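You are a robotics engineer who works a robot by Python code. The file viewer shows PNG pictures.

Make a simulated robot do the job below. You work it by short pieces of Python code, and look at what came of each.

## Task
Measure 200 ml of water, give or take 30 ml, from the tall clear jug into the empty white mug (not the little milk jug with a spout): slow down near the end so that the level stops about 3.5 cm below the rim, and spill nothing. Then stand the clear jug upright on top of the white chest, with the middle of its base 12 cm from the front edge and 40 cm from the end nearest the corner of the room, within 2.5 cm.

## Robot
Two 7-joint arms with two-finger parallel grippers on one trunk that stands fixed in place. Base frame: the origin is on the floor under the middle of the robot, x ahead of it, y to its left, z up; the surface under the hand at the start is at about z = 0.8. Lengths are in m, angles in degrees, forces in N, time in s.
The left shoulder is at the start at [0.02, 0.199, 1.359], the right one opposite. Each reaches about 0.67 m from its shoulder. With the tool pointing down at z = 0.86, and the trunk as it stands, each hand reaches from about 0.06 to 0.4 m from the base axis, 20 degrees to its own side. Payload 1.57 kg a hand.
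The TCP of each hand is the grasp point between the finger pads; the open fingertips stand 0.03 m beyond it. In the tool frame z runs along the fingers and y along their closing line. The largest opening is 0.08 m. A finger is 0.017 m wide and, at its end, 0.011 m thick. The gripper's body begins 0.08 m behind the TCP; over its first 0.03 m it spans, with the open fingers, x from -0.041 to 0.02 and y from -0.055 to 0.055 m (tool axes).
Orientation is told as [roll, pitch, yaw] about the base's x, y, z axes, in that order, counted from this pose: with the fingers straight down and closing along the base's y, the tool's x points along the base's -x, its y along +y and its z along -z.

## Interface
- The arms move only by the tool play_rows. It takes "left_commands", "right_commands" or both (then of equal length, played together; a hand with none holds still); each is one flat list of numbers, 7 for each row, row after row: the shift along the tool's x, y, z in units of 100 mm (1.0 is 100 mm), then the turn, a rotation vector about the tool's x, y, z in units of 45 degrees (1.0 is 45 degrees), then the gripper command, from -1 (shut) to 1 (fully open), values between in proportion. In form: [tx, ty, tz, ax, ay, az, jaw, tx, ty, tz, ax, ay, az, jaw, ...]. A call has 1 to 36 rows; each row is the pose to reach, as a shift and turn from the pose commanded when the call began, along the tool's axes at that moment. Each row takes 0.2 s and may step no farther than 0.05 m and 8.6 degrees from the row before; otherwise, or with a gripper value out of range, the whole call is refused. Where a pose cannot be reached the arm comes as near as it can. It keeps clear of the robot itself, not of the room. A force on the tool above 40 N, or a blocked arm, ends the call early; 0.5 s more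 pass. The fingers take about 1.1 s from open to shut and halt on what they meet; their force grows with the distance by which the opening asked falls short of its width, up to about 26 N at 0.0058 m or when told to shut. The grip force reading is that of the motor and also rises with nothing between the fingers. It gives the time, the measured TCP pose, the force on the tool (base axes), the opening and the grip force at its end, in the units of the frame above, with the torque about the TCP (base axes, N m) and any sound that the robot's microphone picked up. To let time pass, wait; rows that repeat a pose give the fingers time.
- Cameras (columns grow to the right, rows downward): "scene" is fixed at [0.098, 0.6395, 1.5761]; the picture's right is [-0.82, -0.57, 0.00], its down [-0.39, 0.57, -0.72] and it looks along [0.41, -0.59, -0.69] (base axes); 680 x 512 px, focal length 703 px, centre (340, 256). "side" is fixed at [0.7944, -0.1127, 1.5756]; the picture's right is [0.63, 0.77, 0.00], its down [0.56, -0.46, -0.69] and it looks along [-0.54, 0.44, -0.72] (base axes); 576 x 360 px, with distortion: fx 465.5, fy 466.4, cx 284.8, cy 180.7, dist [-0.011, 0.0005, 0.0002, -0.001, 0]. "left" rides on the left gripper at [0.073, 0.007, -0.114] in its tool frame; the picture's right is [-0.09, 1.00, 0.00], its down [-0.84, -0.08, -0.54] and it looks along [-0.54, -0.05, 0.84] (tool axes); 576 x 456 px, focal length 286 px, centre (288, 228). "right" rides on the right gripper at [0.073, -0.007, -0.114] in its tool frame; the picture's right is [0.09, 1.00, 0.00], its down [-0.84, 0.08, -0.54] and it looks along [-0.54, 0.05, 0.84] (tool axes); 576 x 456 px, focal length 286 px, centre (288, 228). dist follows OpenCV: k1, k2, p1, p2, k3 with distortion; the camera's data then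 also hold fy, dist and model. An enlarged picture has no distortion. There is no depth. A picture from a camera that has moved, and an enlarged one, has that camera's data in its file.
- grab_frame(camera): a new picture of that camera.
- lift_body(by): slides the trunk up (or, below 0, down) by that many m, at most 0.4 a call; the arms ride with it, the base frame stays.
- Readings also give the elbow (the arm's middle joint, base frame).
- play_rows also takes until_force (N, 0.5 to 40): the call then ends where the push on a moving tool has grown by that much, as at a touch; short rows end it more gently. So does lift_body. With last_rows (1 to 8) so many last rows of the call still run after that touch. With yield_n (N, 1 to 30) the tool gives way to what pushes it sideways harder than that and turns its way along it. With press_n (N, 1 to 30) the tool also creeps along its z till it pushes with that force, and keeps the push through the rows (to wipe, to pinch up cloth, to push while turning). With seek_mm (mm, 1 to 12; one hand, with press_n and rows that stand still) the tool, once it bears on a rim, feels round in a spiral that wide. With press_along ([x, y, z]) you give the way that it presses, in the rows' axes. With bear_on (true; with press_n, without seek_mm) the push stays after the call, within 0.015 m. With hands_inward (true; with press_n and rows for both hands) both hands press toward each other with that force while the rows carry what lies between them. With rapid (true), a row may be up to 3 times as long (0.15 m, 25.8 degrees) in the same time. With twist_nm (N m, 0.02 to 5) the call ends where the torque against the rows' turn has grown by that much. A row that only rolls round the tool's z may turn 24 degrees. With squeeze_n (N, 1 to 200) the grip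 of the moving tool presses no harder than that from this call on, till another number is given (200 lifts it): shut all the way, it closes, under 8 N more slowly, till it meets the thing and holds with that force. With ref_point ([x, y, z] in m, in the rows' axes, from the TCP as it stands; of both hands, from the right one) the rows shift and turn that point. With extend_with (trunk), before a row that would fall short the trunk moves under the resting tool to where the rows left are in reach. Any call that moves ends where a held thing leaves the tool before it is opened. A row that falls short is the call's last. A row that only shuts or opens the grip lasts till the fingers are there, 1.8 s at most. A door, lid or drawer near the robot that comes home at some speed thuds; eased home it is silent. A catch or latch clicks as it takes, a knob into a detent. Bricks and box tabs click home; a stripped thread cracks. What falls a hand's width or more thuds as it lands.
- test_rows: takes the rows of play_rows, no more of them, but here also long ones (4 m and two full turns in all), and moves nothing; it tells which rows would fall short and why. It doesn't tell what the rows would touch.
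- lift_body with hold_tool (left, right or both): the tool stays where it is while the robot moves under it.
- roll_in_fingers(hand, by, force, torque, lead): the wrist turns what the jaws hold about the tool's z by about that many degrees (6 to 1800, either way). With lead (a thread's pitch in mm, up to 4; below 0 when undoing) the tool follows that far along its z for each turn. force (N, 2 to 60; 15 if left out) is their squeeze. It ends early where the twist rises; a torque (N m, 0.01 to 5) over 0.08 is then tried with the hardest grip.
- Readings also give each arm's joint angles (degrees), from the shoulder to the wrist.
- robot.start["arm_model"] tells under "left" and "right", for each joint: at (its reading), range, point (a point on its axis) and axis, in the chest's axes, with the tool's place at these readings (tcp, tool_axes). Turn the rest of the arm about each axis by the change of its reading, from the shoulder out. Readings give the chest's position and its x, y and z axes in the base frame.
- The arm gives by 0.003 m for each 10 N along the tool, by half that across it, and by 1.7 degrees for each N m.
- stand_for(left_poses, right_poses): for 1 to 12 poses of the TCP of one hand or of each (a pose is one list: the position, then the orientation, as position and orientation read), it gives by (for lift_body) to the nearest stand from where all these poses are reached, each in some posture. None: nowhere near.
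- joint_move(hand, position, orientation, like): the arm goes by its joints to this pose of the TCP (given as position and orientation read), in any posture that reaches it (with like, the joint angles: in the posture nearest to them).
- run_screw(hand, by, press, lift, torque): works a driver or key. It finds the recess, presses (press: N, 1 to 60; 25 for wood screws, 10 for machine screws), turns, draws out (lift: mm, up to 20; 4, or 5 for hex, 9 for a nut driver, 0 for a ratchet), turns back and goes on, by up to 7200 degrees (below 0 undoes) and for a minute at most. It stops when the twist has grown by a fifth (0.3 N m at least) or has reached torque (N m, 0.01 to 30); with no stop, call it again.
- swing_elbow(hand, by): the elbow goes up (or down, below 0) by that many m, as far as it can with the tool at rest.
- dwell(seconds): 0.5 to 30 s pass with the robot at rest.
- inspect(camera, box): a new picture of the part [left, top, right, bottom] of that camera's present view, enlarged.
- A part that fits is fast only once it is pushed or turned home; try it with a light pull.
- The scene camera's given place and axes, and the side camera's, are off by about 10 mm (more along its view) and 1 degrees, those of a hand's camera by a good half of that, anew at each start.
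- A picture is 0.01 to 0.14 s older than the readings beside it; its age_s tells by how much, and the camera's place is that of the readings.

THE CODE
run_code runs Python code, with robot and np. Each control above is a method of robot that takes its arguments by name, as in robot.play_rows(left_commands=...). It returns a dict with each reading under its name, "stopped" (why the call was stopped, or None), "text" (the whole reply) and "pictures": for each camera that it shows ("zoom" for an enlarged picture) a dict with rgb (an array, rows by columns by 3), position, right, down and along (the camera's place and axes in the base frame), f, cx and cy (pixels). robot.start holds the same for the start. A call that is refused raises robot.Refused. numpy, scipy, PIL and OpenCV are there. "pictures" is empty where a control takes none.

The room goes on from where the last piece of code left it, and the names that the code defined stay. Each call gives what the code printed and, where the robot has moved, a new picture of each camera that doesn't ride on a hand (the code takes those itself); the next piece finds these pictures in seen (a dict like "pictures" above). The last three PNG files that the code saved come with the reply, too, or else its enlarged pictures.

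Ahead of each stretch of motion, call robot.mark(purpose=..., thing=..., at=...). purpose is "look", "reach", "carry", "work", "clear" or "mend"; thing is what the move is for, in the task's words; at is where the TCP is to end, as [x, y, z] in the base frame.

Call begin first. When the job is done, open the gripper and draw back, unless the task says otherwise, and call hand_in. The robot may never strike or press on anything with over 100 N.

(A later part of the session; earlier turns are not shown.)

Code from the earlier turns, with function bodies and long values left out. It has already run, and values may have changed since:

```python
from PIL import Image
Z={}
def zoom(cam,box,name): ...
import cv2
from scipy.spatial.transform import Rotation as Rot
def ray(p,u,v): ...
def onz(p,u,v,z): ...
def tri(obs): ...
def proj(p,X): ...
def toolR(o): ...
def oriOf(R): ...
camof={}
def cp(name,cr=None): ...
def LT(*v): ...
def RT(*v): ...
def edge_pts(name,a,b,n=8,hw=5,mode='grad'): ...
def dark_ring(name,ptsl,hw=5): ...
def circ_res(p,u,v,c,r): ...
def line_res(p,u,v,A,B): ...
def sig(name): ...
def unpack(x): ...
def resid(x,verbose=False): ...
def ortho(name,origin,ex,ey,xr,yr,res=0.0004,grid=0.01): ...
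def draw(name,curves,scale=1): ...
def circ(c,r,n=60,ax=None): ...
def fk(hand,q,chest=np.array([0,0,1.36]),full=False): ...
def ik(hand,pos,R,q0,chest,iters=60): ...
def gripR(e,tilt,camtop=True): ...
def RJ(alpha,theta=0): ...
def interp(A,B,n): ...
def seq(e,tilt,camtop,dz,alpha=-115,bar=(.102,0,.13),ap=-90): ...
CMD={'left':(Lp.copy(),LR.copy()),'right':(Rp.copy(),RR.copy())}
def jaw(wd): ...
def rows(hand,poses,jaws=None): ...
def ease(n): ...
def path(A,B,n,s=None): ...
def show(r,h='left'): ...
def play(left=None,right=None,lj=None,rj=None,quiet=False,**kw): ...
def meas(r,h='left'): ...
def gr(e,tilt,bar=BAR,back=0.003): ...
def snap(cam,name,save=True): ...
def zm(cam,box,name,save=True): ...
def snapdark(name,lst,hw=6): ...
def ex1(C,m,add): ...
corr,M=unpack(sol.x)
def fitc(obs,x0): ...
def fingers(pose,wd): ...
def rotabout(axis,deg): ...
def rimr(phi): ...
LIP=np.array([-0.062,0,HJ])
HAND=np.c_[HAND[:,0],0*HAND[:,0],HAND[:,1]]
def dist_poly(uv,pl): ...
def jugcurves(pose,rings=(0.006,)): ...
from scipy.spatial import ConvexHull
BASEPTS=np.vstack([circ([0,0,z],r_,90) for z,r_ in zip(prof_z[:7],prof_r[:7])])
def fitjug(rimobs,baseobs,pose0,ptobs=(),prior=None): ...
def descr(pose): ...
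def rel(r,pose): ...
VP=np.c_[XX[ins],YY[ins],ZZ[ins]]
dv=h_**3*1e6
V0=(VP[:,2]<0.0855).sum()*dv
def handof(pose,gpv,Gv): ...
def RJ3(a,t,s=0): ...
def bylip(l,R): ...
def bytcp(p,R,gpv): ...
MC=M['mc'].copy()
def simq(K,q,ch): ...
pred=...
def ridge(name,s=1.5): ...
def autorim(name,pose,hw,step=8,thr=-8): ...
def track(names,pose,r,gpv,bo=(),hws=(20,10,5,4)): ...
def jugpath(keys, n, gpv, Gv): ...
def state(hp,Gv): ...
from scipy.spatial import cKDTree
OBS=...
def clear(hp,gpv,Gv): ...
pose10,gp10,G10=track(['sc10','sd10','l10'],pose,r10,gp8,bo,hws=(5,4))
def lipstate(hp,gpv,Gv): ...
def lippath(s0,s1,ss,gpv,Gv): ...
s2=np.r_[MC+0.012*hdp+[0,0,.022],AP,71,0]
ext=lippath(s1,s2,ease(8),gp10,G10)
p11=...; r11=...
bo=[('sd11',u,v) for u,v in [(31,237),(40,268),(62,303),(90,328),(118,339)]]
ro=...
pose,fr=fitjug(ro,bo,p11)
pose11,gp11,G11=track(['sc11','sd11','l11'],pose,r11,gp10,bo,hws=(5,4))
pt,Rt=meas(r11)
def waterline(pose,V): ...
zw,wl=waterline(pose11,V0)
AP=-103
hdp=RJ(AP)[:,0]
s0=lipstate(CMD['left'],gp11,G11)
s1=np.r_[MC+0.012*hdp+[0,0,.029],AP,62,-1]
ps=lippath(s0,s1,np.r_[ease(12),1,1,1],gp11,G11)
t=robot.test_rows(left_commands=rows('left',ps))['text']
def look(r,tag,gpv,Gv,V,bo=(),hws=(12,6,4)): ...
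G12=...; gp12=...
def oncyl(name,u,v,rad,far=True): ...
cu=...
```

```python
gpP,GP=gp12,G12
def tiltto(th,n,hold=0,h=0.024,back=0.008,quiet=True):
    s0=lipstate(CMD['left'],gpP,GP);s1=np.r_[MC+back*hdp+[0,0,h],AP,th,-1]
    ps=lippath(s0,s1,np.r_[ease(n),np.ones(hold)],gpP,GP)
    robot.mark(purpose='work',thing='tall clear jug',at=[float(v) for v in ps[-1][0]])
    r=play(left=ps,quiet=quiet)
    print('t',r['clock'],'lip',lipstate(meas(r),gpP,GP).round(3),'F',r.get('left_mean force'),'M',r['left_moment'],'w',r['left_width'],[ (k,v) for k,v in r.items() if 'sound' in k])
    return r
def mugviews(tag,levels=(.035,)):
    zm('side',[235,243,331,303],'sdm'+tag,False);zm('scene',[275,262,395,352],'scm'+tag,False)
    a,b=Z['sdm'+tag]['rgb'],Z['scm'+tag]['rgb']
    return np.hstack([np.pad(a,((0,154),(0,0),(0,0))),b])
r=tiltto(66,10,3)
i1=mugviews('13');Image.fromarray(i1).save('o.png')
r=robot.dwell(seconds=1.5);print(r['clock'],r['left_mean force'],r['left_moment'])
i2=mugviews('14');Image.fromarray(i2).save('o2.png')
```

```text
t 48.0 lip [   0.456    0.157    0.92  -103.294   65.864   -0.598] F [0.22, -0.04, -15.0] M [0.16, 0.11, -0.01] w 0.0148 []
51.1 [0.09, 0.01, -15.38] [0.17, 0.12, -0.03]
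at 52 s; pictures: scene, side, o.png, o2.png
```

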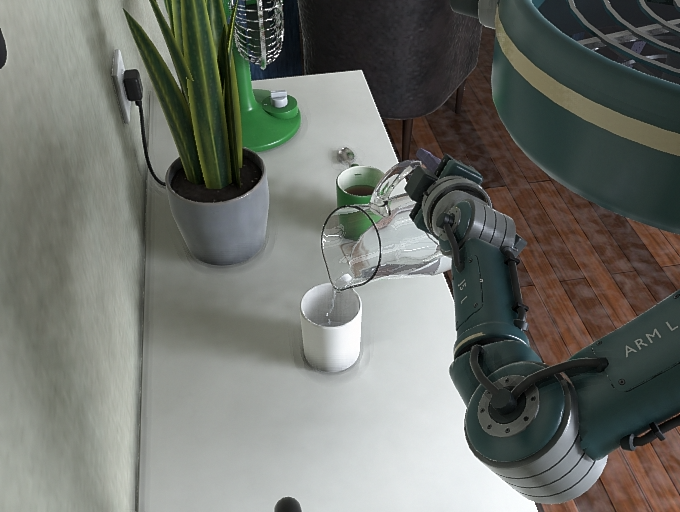

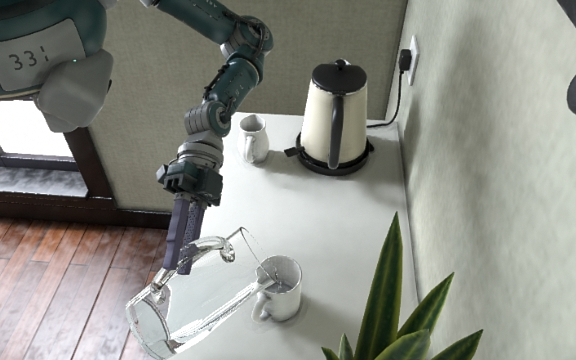

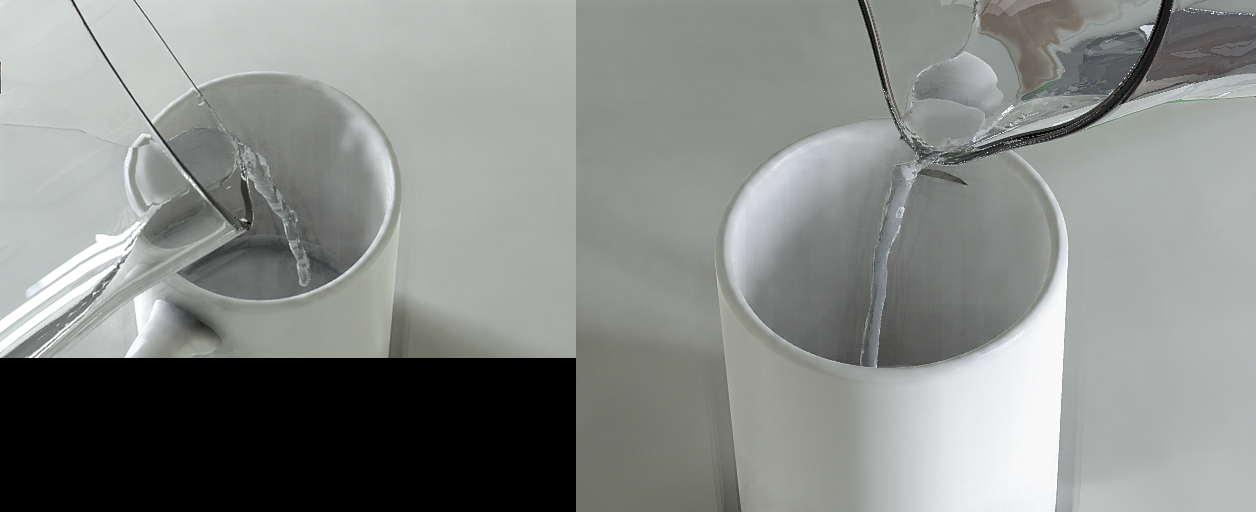

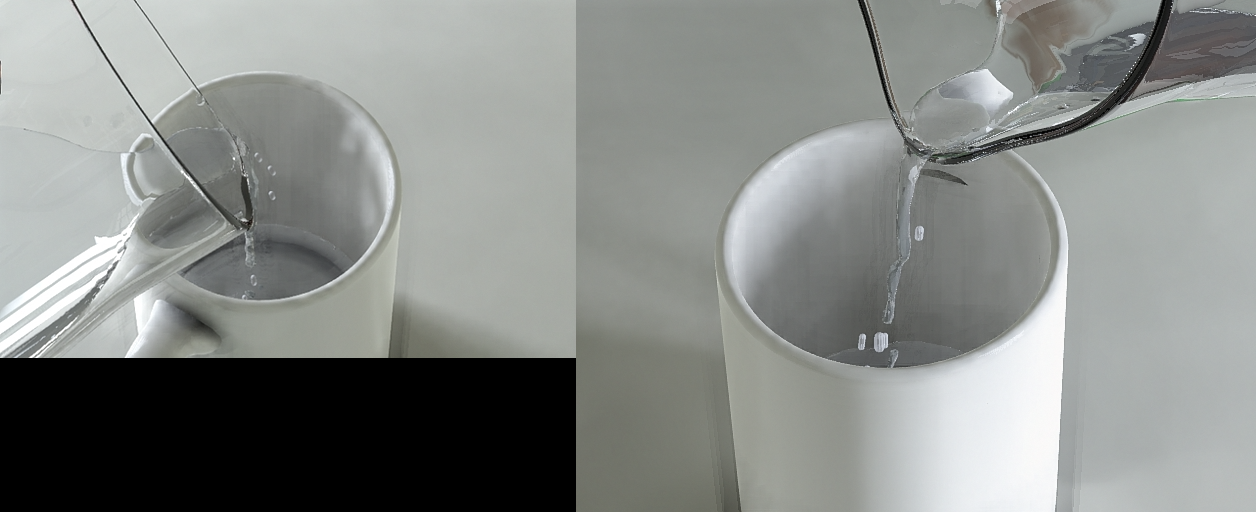

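```python
RIN=0.0357
def unwrap(name,span=40,dmax=0.09,off=0):
    p=cp(name);a0=np.arctan2(*(MC-p['position'])[[1,0]])+np.radians(off)
    az=a0+np.radians(np.linspace(span,-span,161));dd=np.arange(-0.004,dmax,0.00025)
    X=MC+np.stack([RIN*np.cos(az)[None]+0*dd[:,None],RIN*np.sin(az)[None]+0*dd[:,None],-dd[:,None]+0*az[None]],-1)
    uv=proj(p,X.reshape(-1,3)).reshape(len(dd),len(az),2).astype(np.float32)-.5
    return cv2.remap(p['rgb'],uv[...,0],uv[...,1],cv2.INTER_LINEAR),dd
def level(name,lo=0.02,hi=0.08):
    im,dd=unwrap(name,span=28,off=0 if camof[name]=='scene' else -18)
    g=im.astype(np.float32);f=g.mean(2)-3*(g[...,2]-g[...,0])
    gr=-np.median(np.gradient(cv2.GaussianBlur(f,(0,0),2),axis=0),axis=1)
    ok=(dd>lo)&(dd<hi);k=np.argmax(np.where(ok,gr,-1e9));return round(dd[k]*1000,1),round(float(gr[k]),2)
def uwpic(names):
    out=[]
    for n in names:
        im,dd=unwrap(n);im=im.copy()
        for k in range(0,9):
            v=int((k*.01+.004)/.00025);cv2.line(im,(0,v),(12,v),(255,0,0),1);cv2.putText(im,str(k*10),(14,v+4),0,.35,(255,0,0),1)
        out.append(im)
    return np.hstack(out)
for n in ['sdm13','sdm14','scm13','scm14']: print(n,level(n,hi=0.085 if n[1]=='d' else 0.08))
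i=mugviews('15');print(level('sdm15'),level('scm15'))
Image.fromarray(i).save('o2.png')
Image.fromarray(uwpic(['sd_mug1','sdm14','sdm15','sc_mug1','scm14','scm15'])).save('o.png')
```

```text
sdm13 (np.float64(83.3), 0.71)
sdm14 (np.float64(84.8), 1.15)
scm13 (np.float64(58.3), 0.41)
scm14 (np.float64(76.8), 0.77)
(np.float64(73.0), 0.49) (np.float64(71.3), 0.84)
at 56 s; pictures: o2.png, o.png
```

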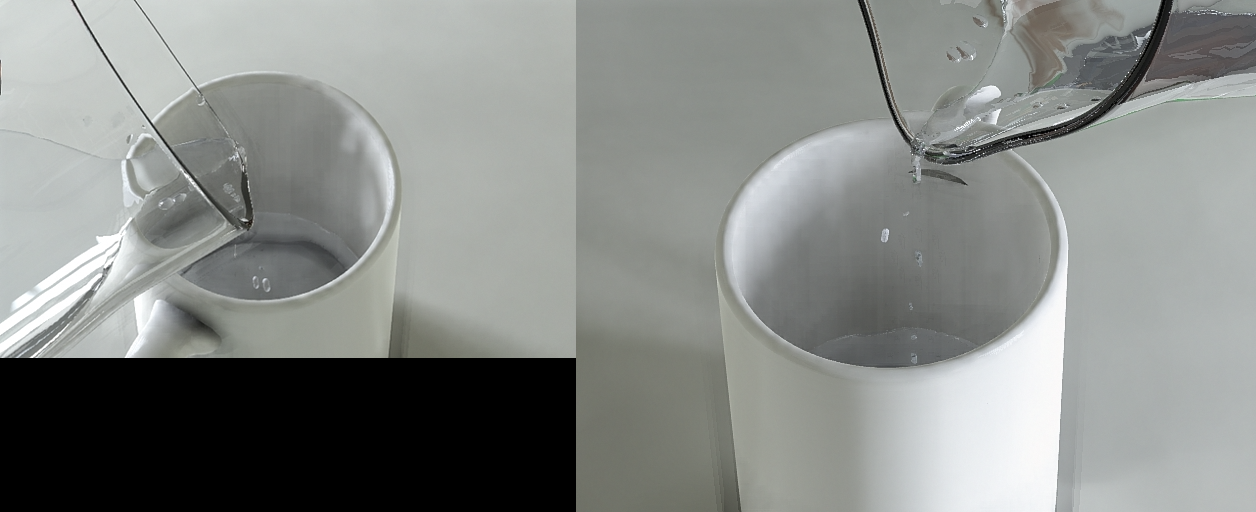

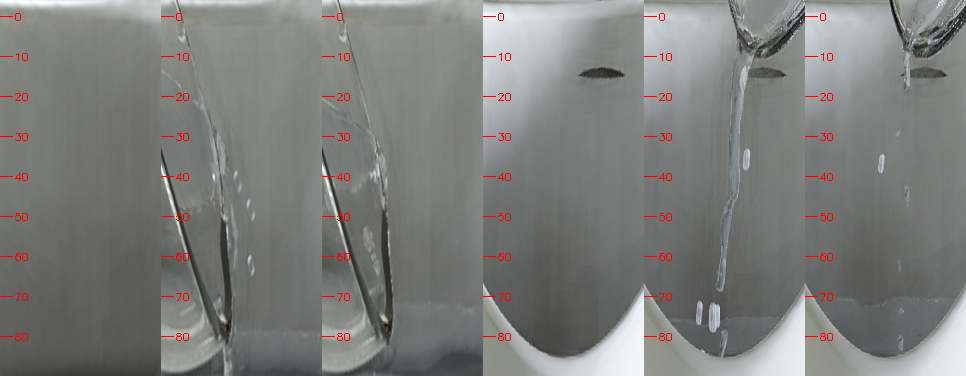

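```python
r=tiltto(68.4,8,0,h=0.021,back=0.010)
i1=mugviews('16');Image.fromarray(i1).save('o.png')
r=robot.dwell(seconds=2.5);print(r['clock'],r['left_mean force'],r['left_moment'])
i2=mugviews('17');Image.fromarray(i2).save('o2.png')
print([level(n,hi=.072) for n in ['sdm16','scm16','sdm17','scm17']])
Image.fromarray(uwpic(['sdm16','sdm17','scm16','scm17'])).save('o3.png')
```

```text
t 58.7 lip [   0.456    0.156    0.916 -102.667   68.457   -1.184] F None M [0.23, 0.09, 0.02] w 0.0148 []
62.8 [0.17, 0.13, -14.4] [0.21, 0.06, -0.04]
[(np.float64(67.8), 0.54), (np.float64(60.5), 0.36), (np.float64(56.5), 0.93), (np.float64(71.0), 0.72)]
at 64 s; pictures: scene, side, o.png, o2.png, o3.png
```

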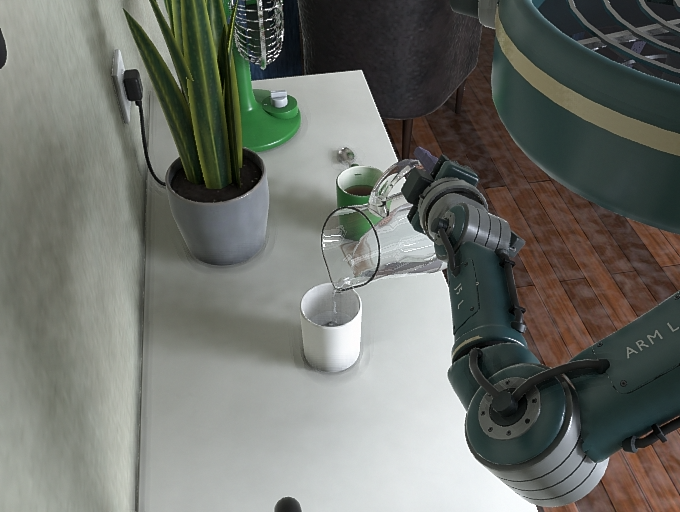

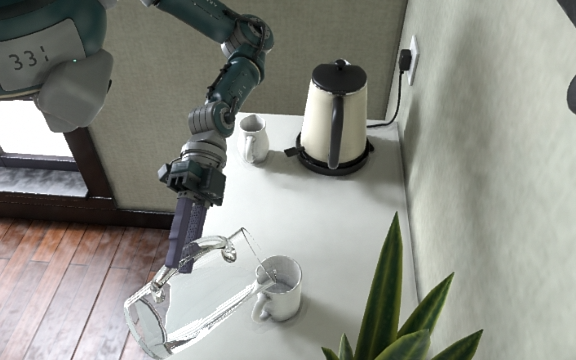

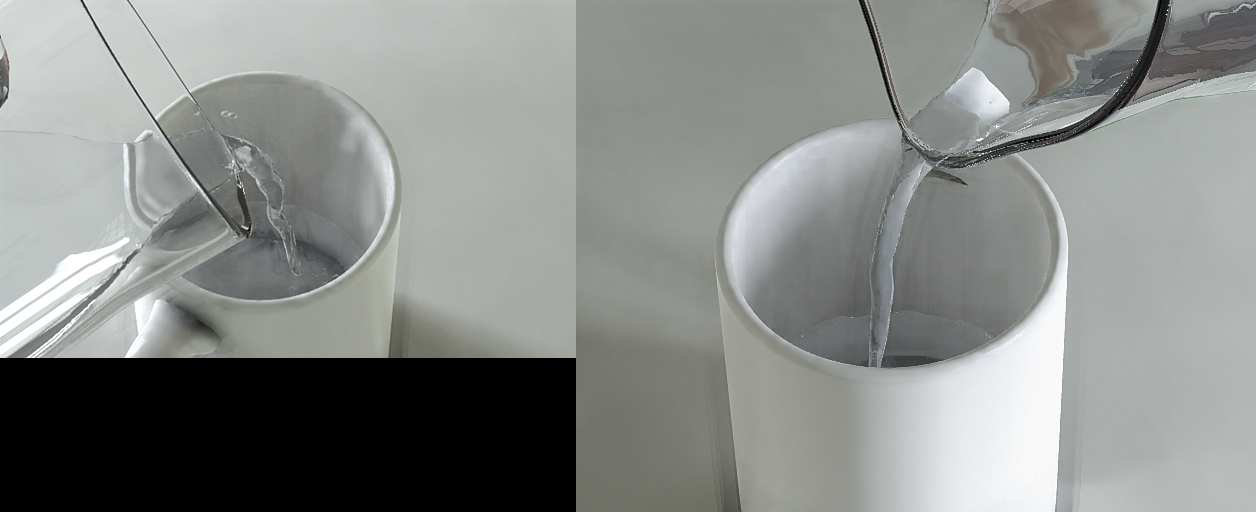

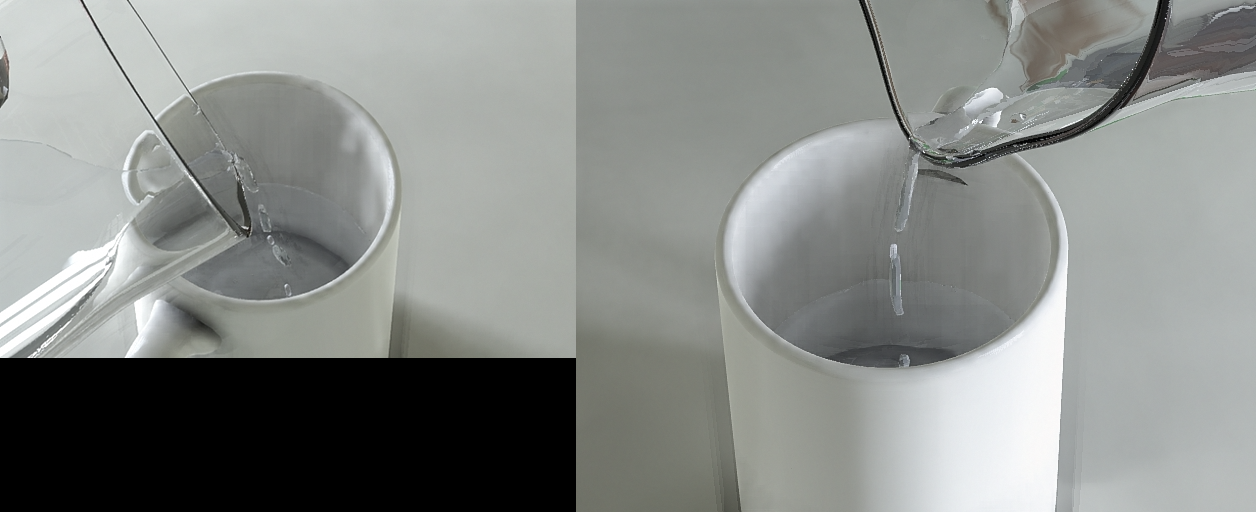

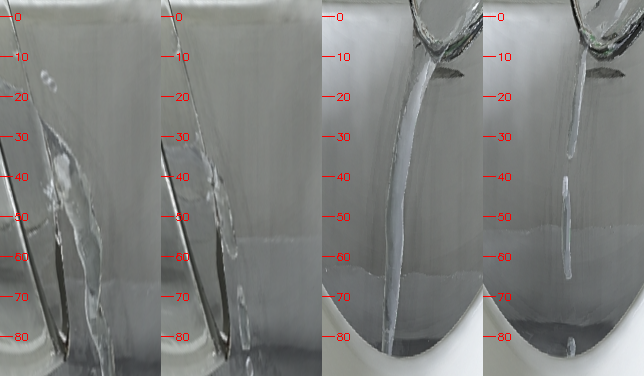

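```python
def level2(name,lo=0.02,hi=0.066):
    im,dd=unwrap(name,span=28,off=0 if camof[name]=='scene' else -18)
    g=im.astype(np.float32);f=g[...,2]-g[...,0]+0.25*g.mean(2)
    f=np.median(f,axis=1);k=8
    st=np.array([f[i:i+k].mean()-f[i-k:i].mean() if k<=i<len(f)-k else -9 for i in range(len(f))])
    ok=(dd>lo)&(dd<hi);j=np.argmax(np.where(ok,st,-9));return float(round(dd[j]*1000,1)),round(float(st[j]),1)
i0=mugviews('18');print(level2('sdm18'),level2('scm18'))
r=tiltto(69.4,5,0,h=0.021,back=0.010)
r=robot.dwell(seconds=1.0);print(r['clock'],r['left_mean force'],r['left_moment'])
i2=mugviews('19');Image.fromarray(i2).save('o2.png')
print([level2(n) for n in ['sdm17','scm17','sdm19','scm19']])
Image.fromarray(uwpic(['sdm18','sdm19','scm18','scm19'])).save('o3.png')
```

```text
(50.3, 2.8) (48.3, 3.7)
t 70.0 lip [   0.455    0.155    0.918 -102.297   69.062   -1.457] F None M [0.22, 0.07, -0.03] w 0.0148 []
71.2 [-0.03, -0.15, -14.09] [0.22, 0.08, 0.01]
[(55.0, 4.0), (53.0, 3.1), (47.0, 3.3), (46.0, 3.1)]
at 72 s; pictures: scene, side, o2.png, o3.png
```

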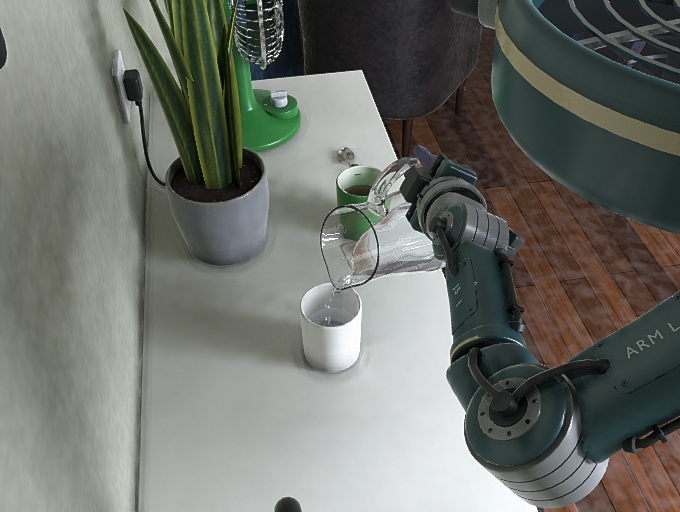

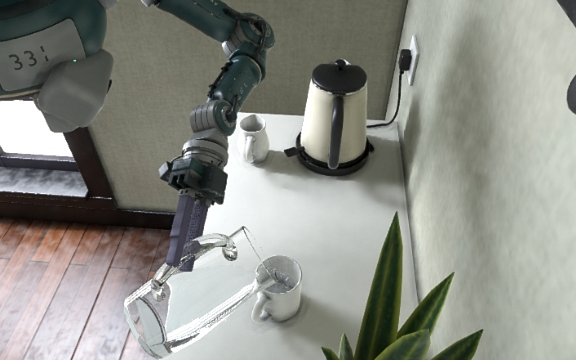

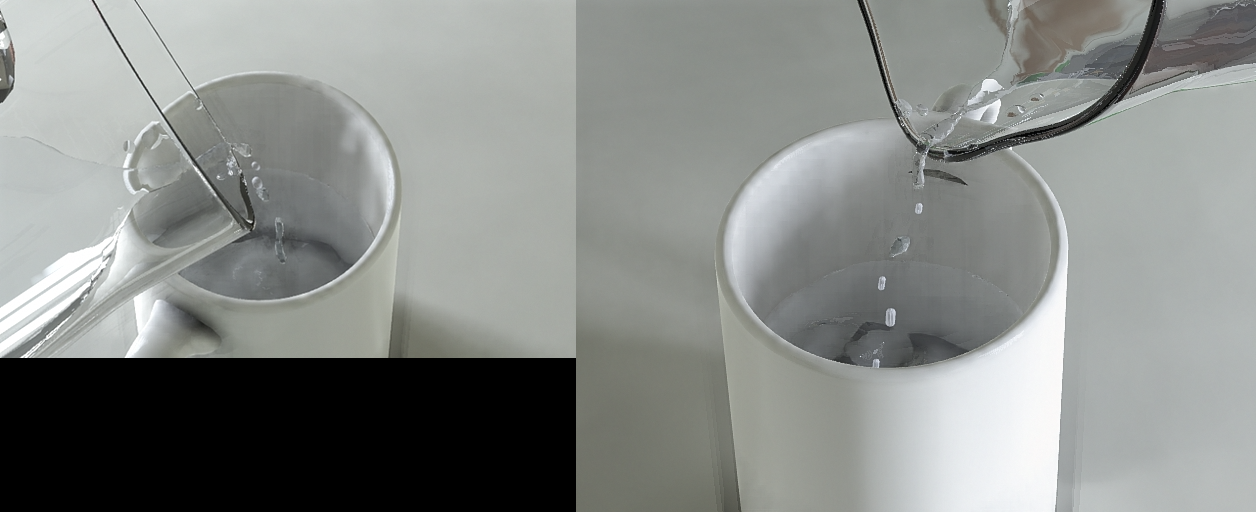

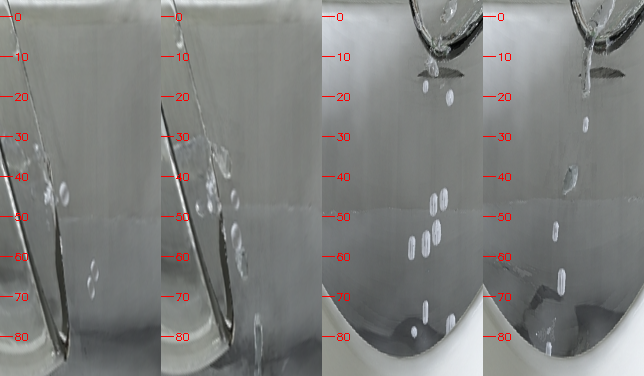

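```python
def lv(tag):
    i=mugviews(tag);a,b=level2('sdm'+tag,lo=.026,hi=.052),level2('scm'+tag,lo=.026,hi=.052)
    print(tag,a,b);return (a[0]+b[0])/2,i
d0,_=lv('20')
th=69.4+float(np.clip((d0-35.5)/9.0,0.3,1.1));print('to',th)
r=tiltto(th,5,0,h=0.021,back=0.010)
done=False
for k in range(6):
    d,i=lv(f'21{k}')
    if d<=37.5: done=True;break
    r=robot.dwell(seconds=0.5);print(r['clock'])
if done:
    r=tiltto(58,10,2,h=0.045,back=0.008)
    d,i=lv('22')
Image.fromarray(i).save('o2.png')
print(done)
```

```text
20 (44.8, 3.5) (43.3, 3.2)
to 70.35000000000001
t 78.3 lip [   0.457    0.156    0.918 -103.184   70.32    -1.04 ] F None M [0.25, 0.04, 0.02] w 0.0148 []
210 (42.0, 3.2) (39.5, 3.0)
80.1
211 (39.5, 3.9) (37.3, 3.6)
81.7
212 (36.5, 3.5) (34.5, 3.0)
t 85.8 lip [   0.456    0.157    0.942 -102.659   57.997   -1.321] F [0.16, -0.27, -13.61] M [-0.02, 0.14, -0.02] w 0.0148 []
22 (35.8, 5.8) (34.5, 7.6)
True
at 86 s; pictures: scene, side, o2.png
```

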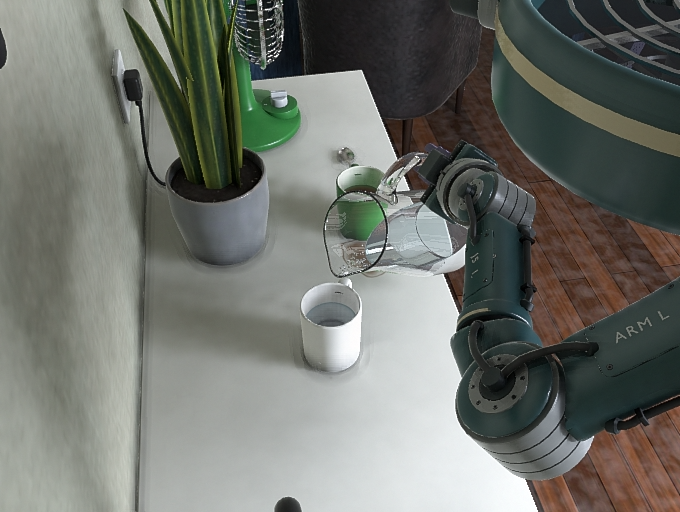

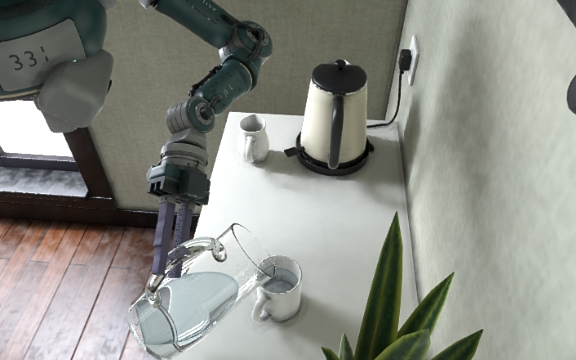

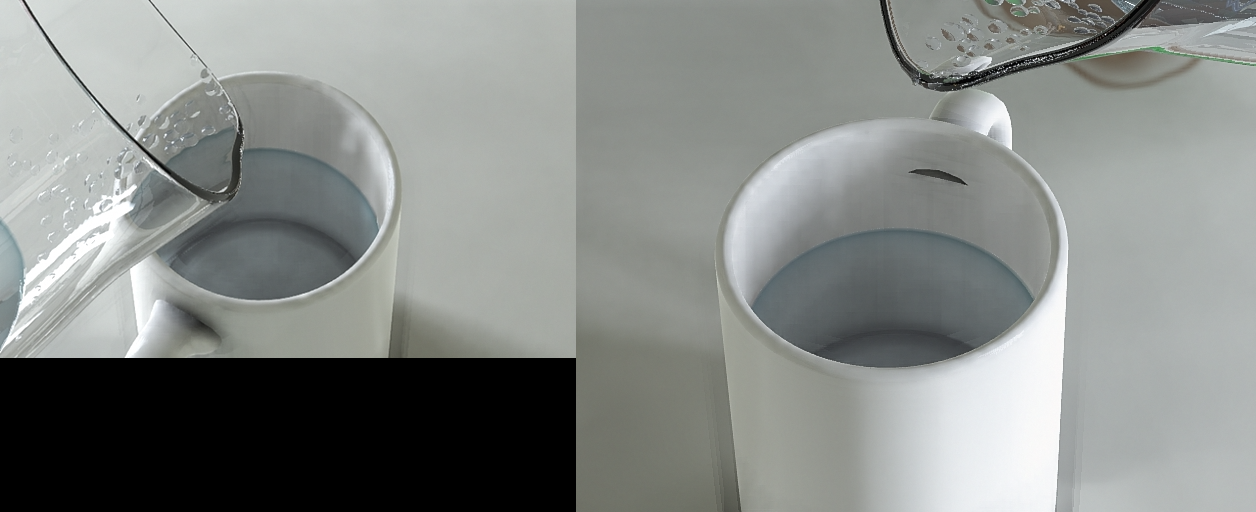

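```python
r22=r
C0=np.r_[M['C'],M['zt']];e_=np.array([np.cos(M['th']),np.sin(M['th']),0]);g_=np.array([-e_[1],e_[0],0])
TGT=C0+0.4*e_+0.12*g_;print('target',TGT)
snap('right','r22',False);snap('side','sd22',False)
outline=np.vstack([np.linspace(a,b,40) for a,b in [(C0,C0+M['Ln']*e_),(C0,C0+.45*g_),(C0+M['Ln']*e_,C0+M['Ln']*e_+.45*g_),(C0+M['Ln']/2*e_+.01*g_,C0+M['Ln']/2*e_+.01*g_-[0,0,.3])]])
cu=[(outline,(255,0,0)),(circ(TGT,.055),(0,0,255))]
Image.fromarray(np.hstack([draw('r22',cu),draw('r1',cu)])).save('o.png');Image.fromarray(draw('sd22',cu,2)).save('o2.png')
OBS['kettle']=np.vstack([circ([.21,.535,z],np.interp(z,[.8,.83,1.02],[.088,.08,.06]),50) for z in np.arange(.805,1.03,.01)]+[circ([.303,.435,z],.014,10) for z in np.arange(.86,1.03,.01)]+[circ([.19,.42,.838],.015,10)])
OBS['milk']=np.vstack([circ([.112,.37,z],.04,30) for z in np.arange(.805,.9,.01)]+[circ([.145,.33,z],.01,8) for z in np.arange(.82,.885,.01)])
TR={k:cKDTree(v) for k,v in OBS.items()}
EDGE=np.array([-0.053,0,0.001])
def onedge(a,t,h=0,side=0):
    R=RJ3(a,t,side);E=TGT+RJ3(a,0)@EDGE+[0,0,h];return (E-R@EDGE,R)
for af in [-50,-60,-75,-90,-105,-120]:
    T=handof(onedge(af,36,.01),gpP,GP);U=handof(onedge(af,0),gpP,GP);W=(U[0]-0.05*U[1][:,2],U[1]);W2=(W[0]+[0,0,.12],W[1])
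    print(af,{k:v for k,v in clear(T,gpP,GP).items() if v<.12})
    for dz in [0.1,0.16]:
        sh=lambda hp:(hp[0]-[0,0,dz],hp[1])
        ps=interp(CMD['left'],sh(T),8)+[sh(handof(onedge(af,t),gpP,GP)) for t in(27,18,9,0)]+[sh(W),sh(W2)]
        print('   ',dz,robot.test_rows(left_commands=rows('left',ps))['text'][:150])
```

```text
target [0.2992 0.2257 0.8011]
-50 {'mug': 0.095, 'kettle': 0.078, 'milk': 0.064, 'table': 0.012}
    0.1 every row is in reach
    0.16 left hand would fall short: row 12 (row 12: the arm is stretched; short by 0.003 m and 1.0 degrees; another posture of the arm reaches the last pose; 
-60 {'mug': 0.092, 'kettle': 0.057, 'milk': 0.071, 'table': 0.012}
    0.1 left hand would fall short: row 14 (row 14: the arm would meet the robot's body; short by 0.027 m and 0.0 degrees; the last pose is in reach with the 
    0.16 every row is in reach
-75 {'mug': 0.087, 'kettle': 0.032, 'milk': 0.083, 'table': 0.012}
    0.1 left hand would fall short: row 14 (row 14: the arm would meet the robot's body; short by 0.055 m and 0.0 degrees; the last pose is in reach with the 
    0.16 every row is in reach
-90 {'mug': 0.082, 'kettle': 0.014, 'milk': 0.097, 'table': 0.012}
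    0.1 left hand would fall short: row 14 (row 14: the arm would meet the robot's body; short by 0.021 m and 0.0 degrees; the last pose is in reach with the 
    0.16 every row is in reach
-105 {'mug': 0.077, 'kettle': 0.03, 'milk': 0.11, 'table': 0.012}
    0.1 left hand would fall short: row 14 (row 14: joint 4 at its end (1 is at the shoulder); short by 0.029 m and 0.0 degrees; the last pose is in reach wit
    0.16 every row is in reach
-120 {'mug': 0.07, 'kettle': 0.052, 'milk': 0.119, 'table': 0.012}
    0.1 left hand would fall short: row 14 (row 14: joint 4 at its end (1 is at the shoulder); short by 0.033 m and 0.0 degrees; the last pose is in reach wit
    0.16 every row is in reach
at 86 s; pictures: scene, side, o.png, o2.png
```

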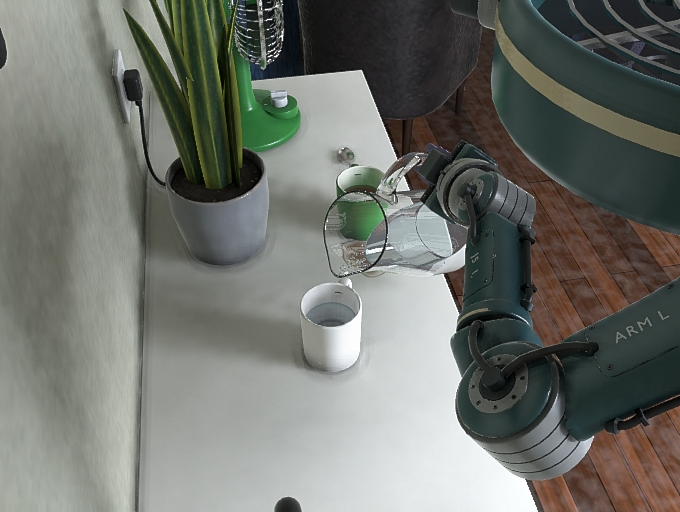

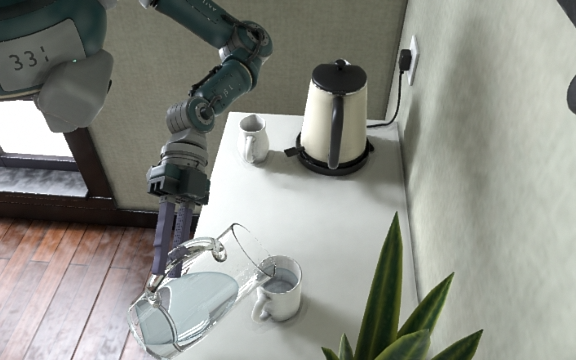

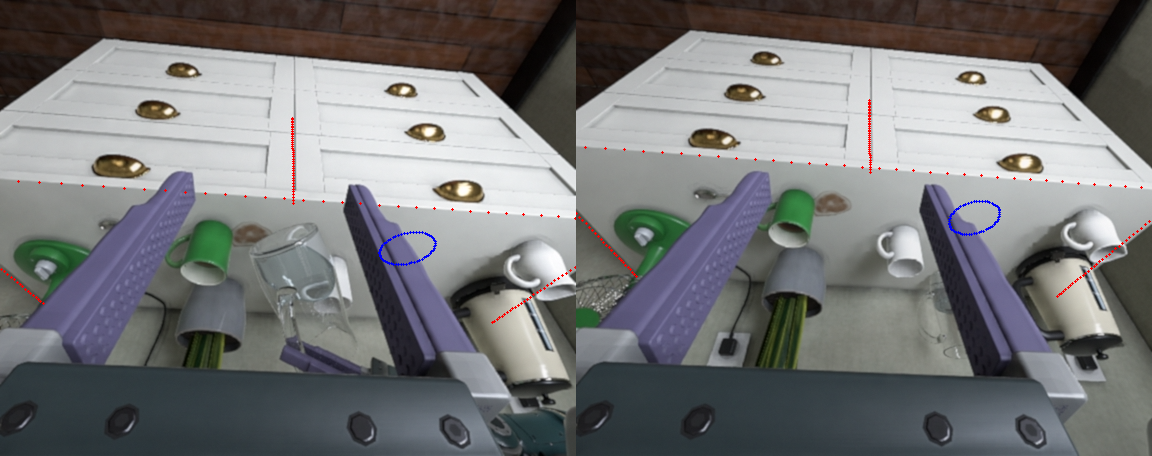

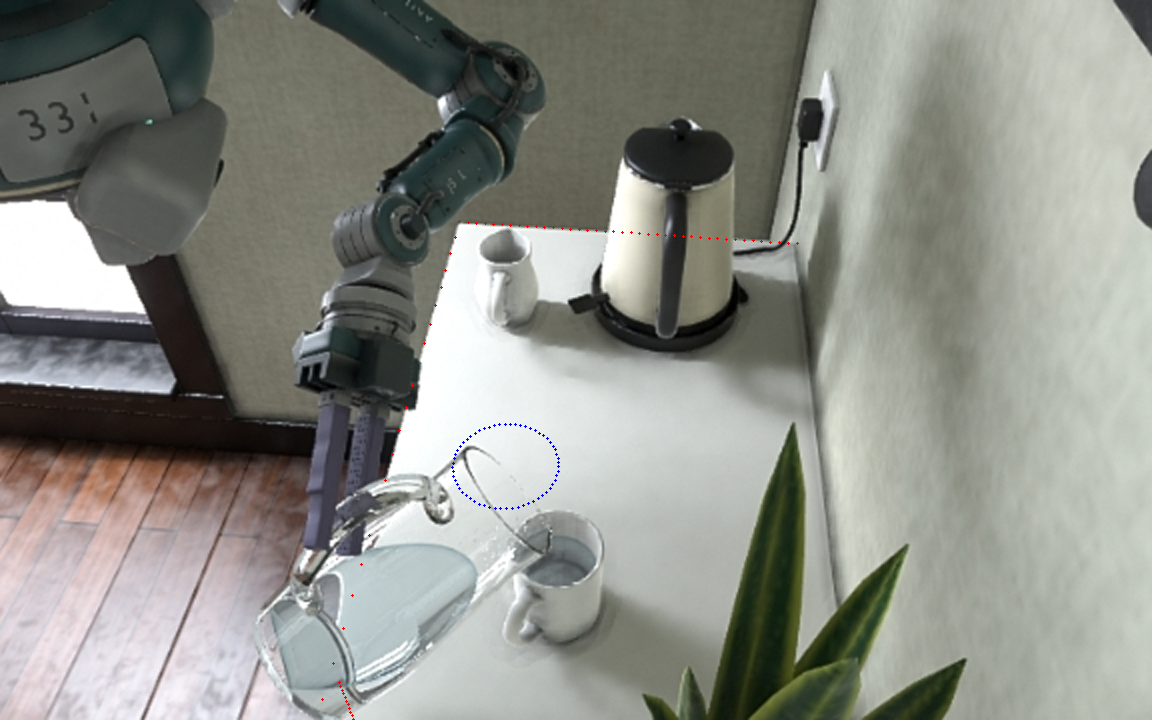

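```python
AF=-55;UP=0.11
def carrypath(start):
    T=handof(onedge(AF,38,.025),gpP,GP)
    s0=state(start,GP);s1=state(T,GP)
    keys=[[0,*s0],[0.45,0.345,0.10,s0[2]-0.02,-82,48,0],[0.8,s1[0]+.01,s1[1]-.02,s1[2]+.04,AF-5,40,0],[1,*s1]]
    return jugpath(keys,28,gpP,GP)+[T]*3
st=(CMD['left'][0]+[0,0,UP],CMD['left'][1]);ps=carrypath(st)
for hp in ps[::3]: print(np.round(state(hp,GP),3),{k:v for k,v in clear(hp,gpP,GP).items() if v<.12})
sh=lambda hp:(hp[0]-[0,0,UP],hp[1])
U=handof(onedge(AF,0),gpP,GP);W=(U[0]-0.05*U[1][:,2],U[1])
t=robot.test_rows(left_commands=rows('left',[sh(x) for x in ps[:28]+[handof(onedge(AF,t),gpP,GP) for t in(30,22,15,7,0)]+[W]]))['text'];print(t)
if t.startswith('every'):
    robot.mark(purpose='carry',thing='tall clear jug',at=[float(v) for v in st[0]])
    r=robot.lift_body(by=UP);show(r)
    for h in CMD: CMD[h]=(CMD[h][0]+[0,0,UP],CMD[h][1])
    t=robot.test_rows(left_commands=rows('left',ps))['text'];print(t)
    if t.startswith('every'):
        robot.mark(purpose='carry',thing='tall clear jug',at=[float(v) for v in ps[-1][0]])
        r=play(left=ps);r23=r
        snap('left','l23',False);zm('side',[150,90,340,270],'sd23',False);zm('scene',[300,300,600,512],'sc23',False)
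        p23=pred(r,gpP,GP);descr(p23);cu=jugcurves(p23)
        Image.fromarray(np.hstack([draw('l23',cu)[:358],draw('sd23',cu)])).save('o.png');Image.fromarray(draw('sc23',cu)).save('o2.png')
```

```text
[   0.41     0.012    1.152 -102.882   57.931   -0.989] {'green': 0.102}
[   0.404    0.019    1.152 -101.081   56.915   -0.83 ] {'mug': 0.116, 'green': 0.107}
[  0.389   0.035   1.149 -97.005  54.78   -0.52 ] {'mug': 0.106}
[  0.369   0.062   1.143 -90.623  51.745  -0.176] {'mug': 0.087}
[  0.346   0.099   1.132 -82.322  48.135  -0.   ] {'mug': 0.064}
[  0.319   0.153   1.108 -71.145  43.951  -0.   ] {'mug': 0.053, 'kettle': 0.104, 'table': 0.103}
[  0.298   0.202   1.075 -61.375  40.517  -0.   ] {'mug': 0.073, 'kettle': 0.072, 'milk': 0.119, 'table': 0.072}
[  0.289   0.22    1.051 -57.162  38.893  -0.   ] {'mug': 0.086, 'kettle': 0.065, 'milk': 0.089, 'table': 0.048}
[  0.286   0.227   1.034 -55.384  38.172  -0.   ] {'mug': 0.094, 'kettle': 0.065, 'milk': 0.075, 'table': 0.033}
[  0.285   0.228   1.029 -55.     38.     -0.   ] {'mug': 0.095, 'kettle': 0.065, 'milk': 0.071, 'table': 0.027}
[  0.285   0.228   1.029 -55.     38.     -0.   ] {'mug': 0.095, 'kettle': 0.065, 'milk': 0.071, 'table': 0.027}
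every row is in reach
t 87.7 stopped None chest [-0.0003, -0.0006, 1.3768]
  {'position': [0.4104, 0.0099, 1.152], 'orientation': [-60.5, -34.8, 27.9], 'contact_force': [0.2, -0.4, -14.0], 'moment': [-0.03, 0.11, -0.01], 'width': 0.0148, 'grasp_force': 19.0, 'joint angles': [41.3, 40.1, -65.7, 114.0, 19.3, -34.5, 88.9], 'elbow': [0.1561, 0.3342, 1.2362]}
every row is in reach
t 94.8 stopped None chest [0.0003, -0.0002, 1.3772]
  {'position': [0.2837, 0.2277, 1.03], 'orientation': [-39.4, -46.9, 62.5], 'contact_force': [-0.1, -0.3, -13.4], 'mean force': [0.18, -0.16, -13.89], 'moment': [-0.4, -0.26, -0.06], 'width': 0.0153, 'grasp_force': 21.1, 'joint angles': [-5.5, 51.6, -58.6, 126.4, -40.5, -75.2, 125.9], 'elbow': [0.0176, 0.3723, 1.2091], "joints allow a turn about the tool's z of": [340.0, -120.0]}
base [0.292  0.2341 0.8603] alpha -55.1 tilt 38.1 side 0.1 lip [0.1899 0.3803 0.9873] lowest 0.0278
at 95 s; pictures: scene, side, o.png, o2.png
```

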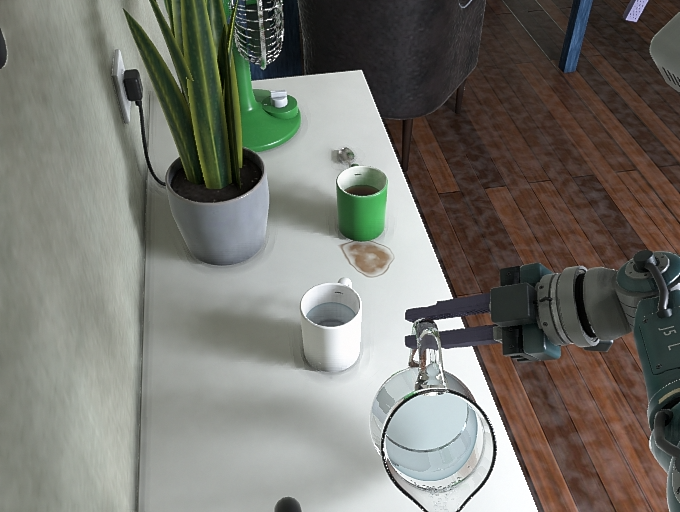

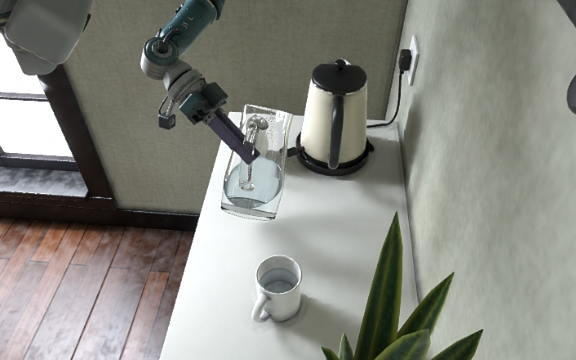

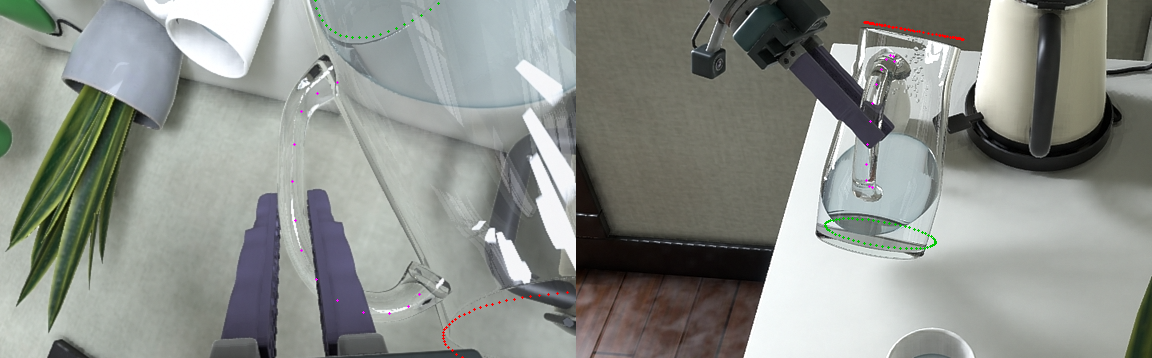

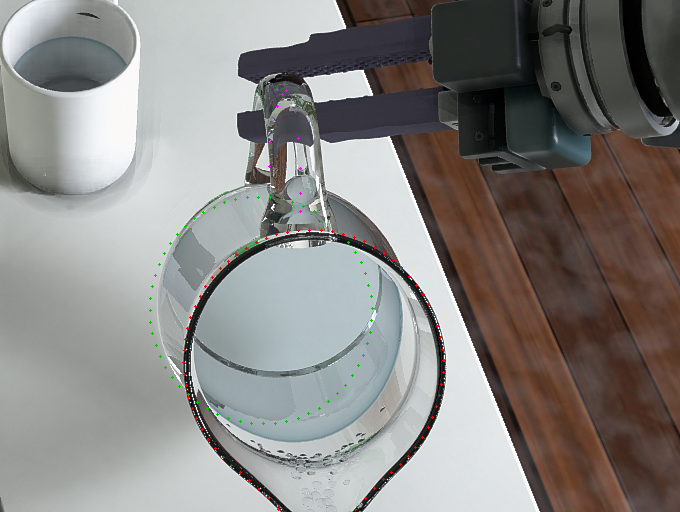

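```python
bo=[('sd23',u,v) for u,v in [(240,232),(262,245),(290,253),(320,258),(345,257)]]+[('sc23',u,v) for u,v in [(157,315),(163,265),(185,222),(215,197),(160,345)]]
ro=autorim('sc23',p23,8)+[('sd23',u,v) for u,v in [(290,28),(315,31),(345,36),(380,44)]]
pose,fr=fitjug(ro,bo,p23,prior=lambda o,R:(o+R@gpP-meas(r23)[0])/0.002);descr(pose)
pose23,gp23,G23=track(['sc23','l23'],pose,r23,gpP,bo,hws=(5,4))
cu=jugcurves(pose23)
Image.fromarray(np.hstack([draw('l23',cu)[:358],draw('sd23',cu)])).save('o.png');Image.fromarray(draw('sc23',cu)).save('o2.png')
X=pose23[0]+BASEPTS@pose23[1].T;E=X[np.argmin(X[:,2])];print('edge',E,pose23[1].T@(E-pose23[0]),'planned',TGT+RJ3(AF,0)@EDGE)
```

```text
base [0.2933 0.2229 0.8597] alpha -52.6 tilt 40.7 side -2.7 lip [0.1897 0.375  0.9783] lowest 0.0252
n 45 med res 0.87
base [0.293  0.2235 0.8602] alpha -52.7 tilt 40.6 side -2.7 lip [0.1895 0.3755 0.9791] lowest 0.0258
gp [ 0.1037 -0.0112  0.1344] slip [-18.9434  -6.1413   8.4263]
edge [0.2707 0.2589 0.8268] [-0.0534  0.0037  0.002 ] planned [0.2688 0.2691 0.8021]
at 95 s; pictures: o.png, o2.png
```

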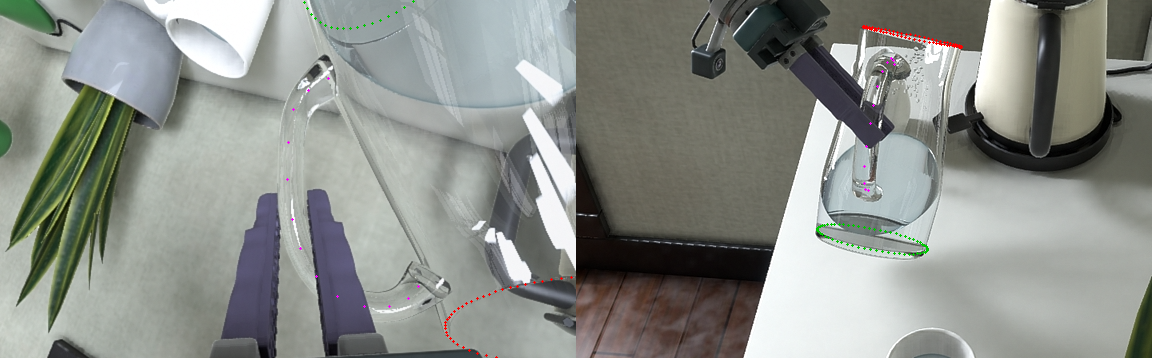

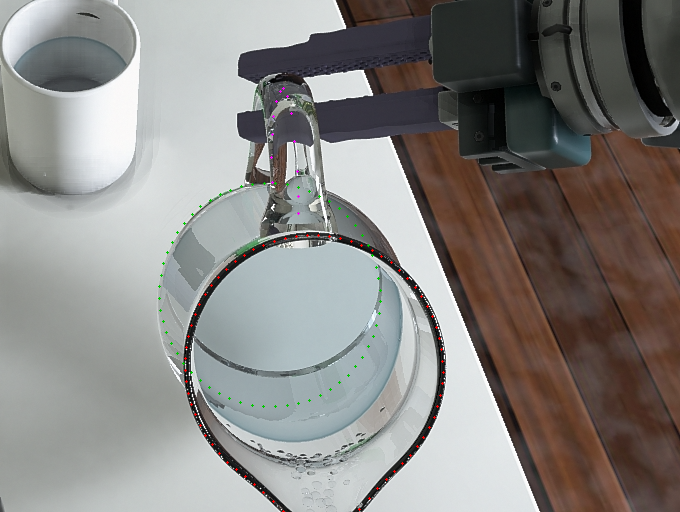

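```python
AF=-53
D1=handof(onedge(AF,39,0.008),gp23,G23);D2=handof(onedge(AF,39,-0.005),gp23,G23)
ps=path(CMD['left'],D1,7,s=np.array([.06,.2,.38,.56,.73,.88,1]))+path(D1,D2,7,s=np.linspace(0,1,8)[1:])
robot.mark(purpose='carry',thing='tall clear jug',at=[float(v) for v in handof(onedge(AF,39,0),gp23,G23)[0]])
r=play(left=ps,until_force=3);r24=r;print(r['text'][:400])
snap('left','l24',False);zm('side',[150,90,340,270],'sd24',False);zm('scene',[300,300,600,512],'sc24',False)
p24=pred(r,gp23,G23);descr(p24);cu=jugcurves(p24)
Image.fromarray(np.hstack([draw('l24',cu)[:358],draw('sd24',cu)])).save('o.png');Image.fromarray(draw('sc24',cu)).save('o2.png')
```

```text
t 98.2 stopped stopped in row 14 (left hand): the force on the tool changed by as much as was asked; the commanded pose now lies on the row's line, as far along as the tool got chest [0.0003, -0.0002, 1.3772]
  {'position': [0.2801, 0.2313, 1.0022], 'orientation': [-38.6, -49.4, 63.1], 'contact_force': [-0.1, 0.3, -12.9], 'moment': [-0.39, -0.21, -0.03], 'width': 0.0155, 'grasp_force': 21.5, 'joint angles': [-6.6, 47.4, -59.8, 117.8, -45.9, -73.7, 128.9], 'elbow': [0.0114, 0.3591, 1.1975], "joints allow a turn about the tool's z of": [350.0, -110.0]}
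clock: 98.2
left_position: [0.2801, 0.2313, 1.0022]
left_orientation: [-38.6, -49.4, 63.1]
left_contact_force: [-0.1, 0.3, -12.9]
left_moment: [-0.39, -0.21, -0.03]
left_width: 0.0155
left_grasp_force: 21.5
left_joint angles: [-6.6, 47.4, -59.8, 117.8, -45.9, -73.7, 128.9]
left_elbow: [0.0114, 0.3591, 1.1975]
right_position: [0.2491, -0.2289, 1.185]
right_orientation: [0.2, -15.0, 44.8]
right_cont
base [0.2914 0.2346 0.8325] alpha -53.1 tilt 39.0 side -0.1 lip [0.1834 0.3792 0.9565] lowest -0.0007
at 98 s; pictures: scene, side, o.png, o2.png
```

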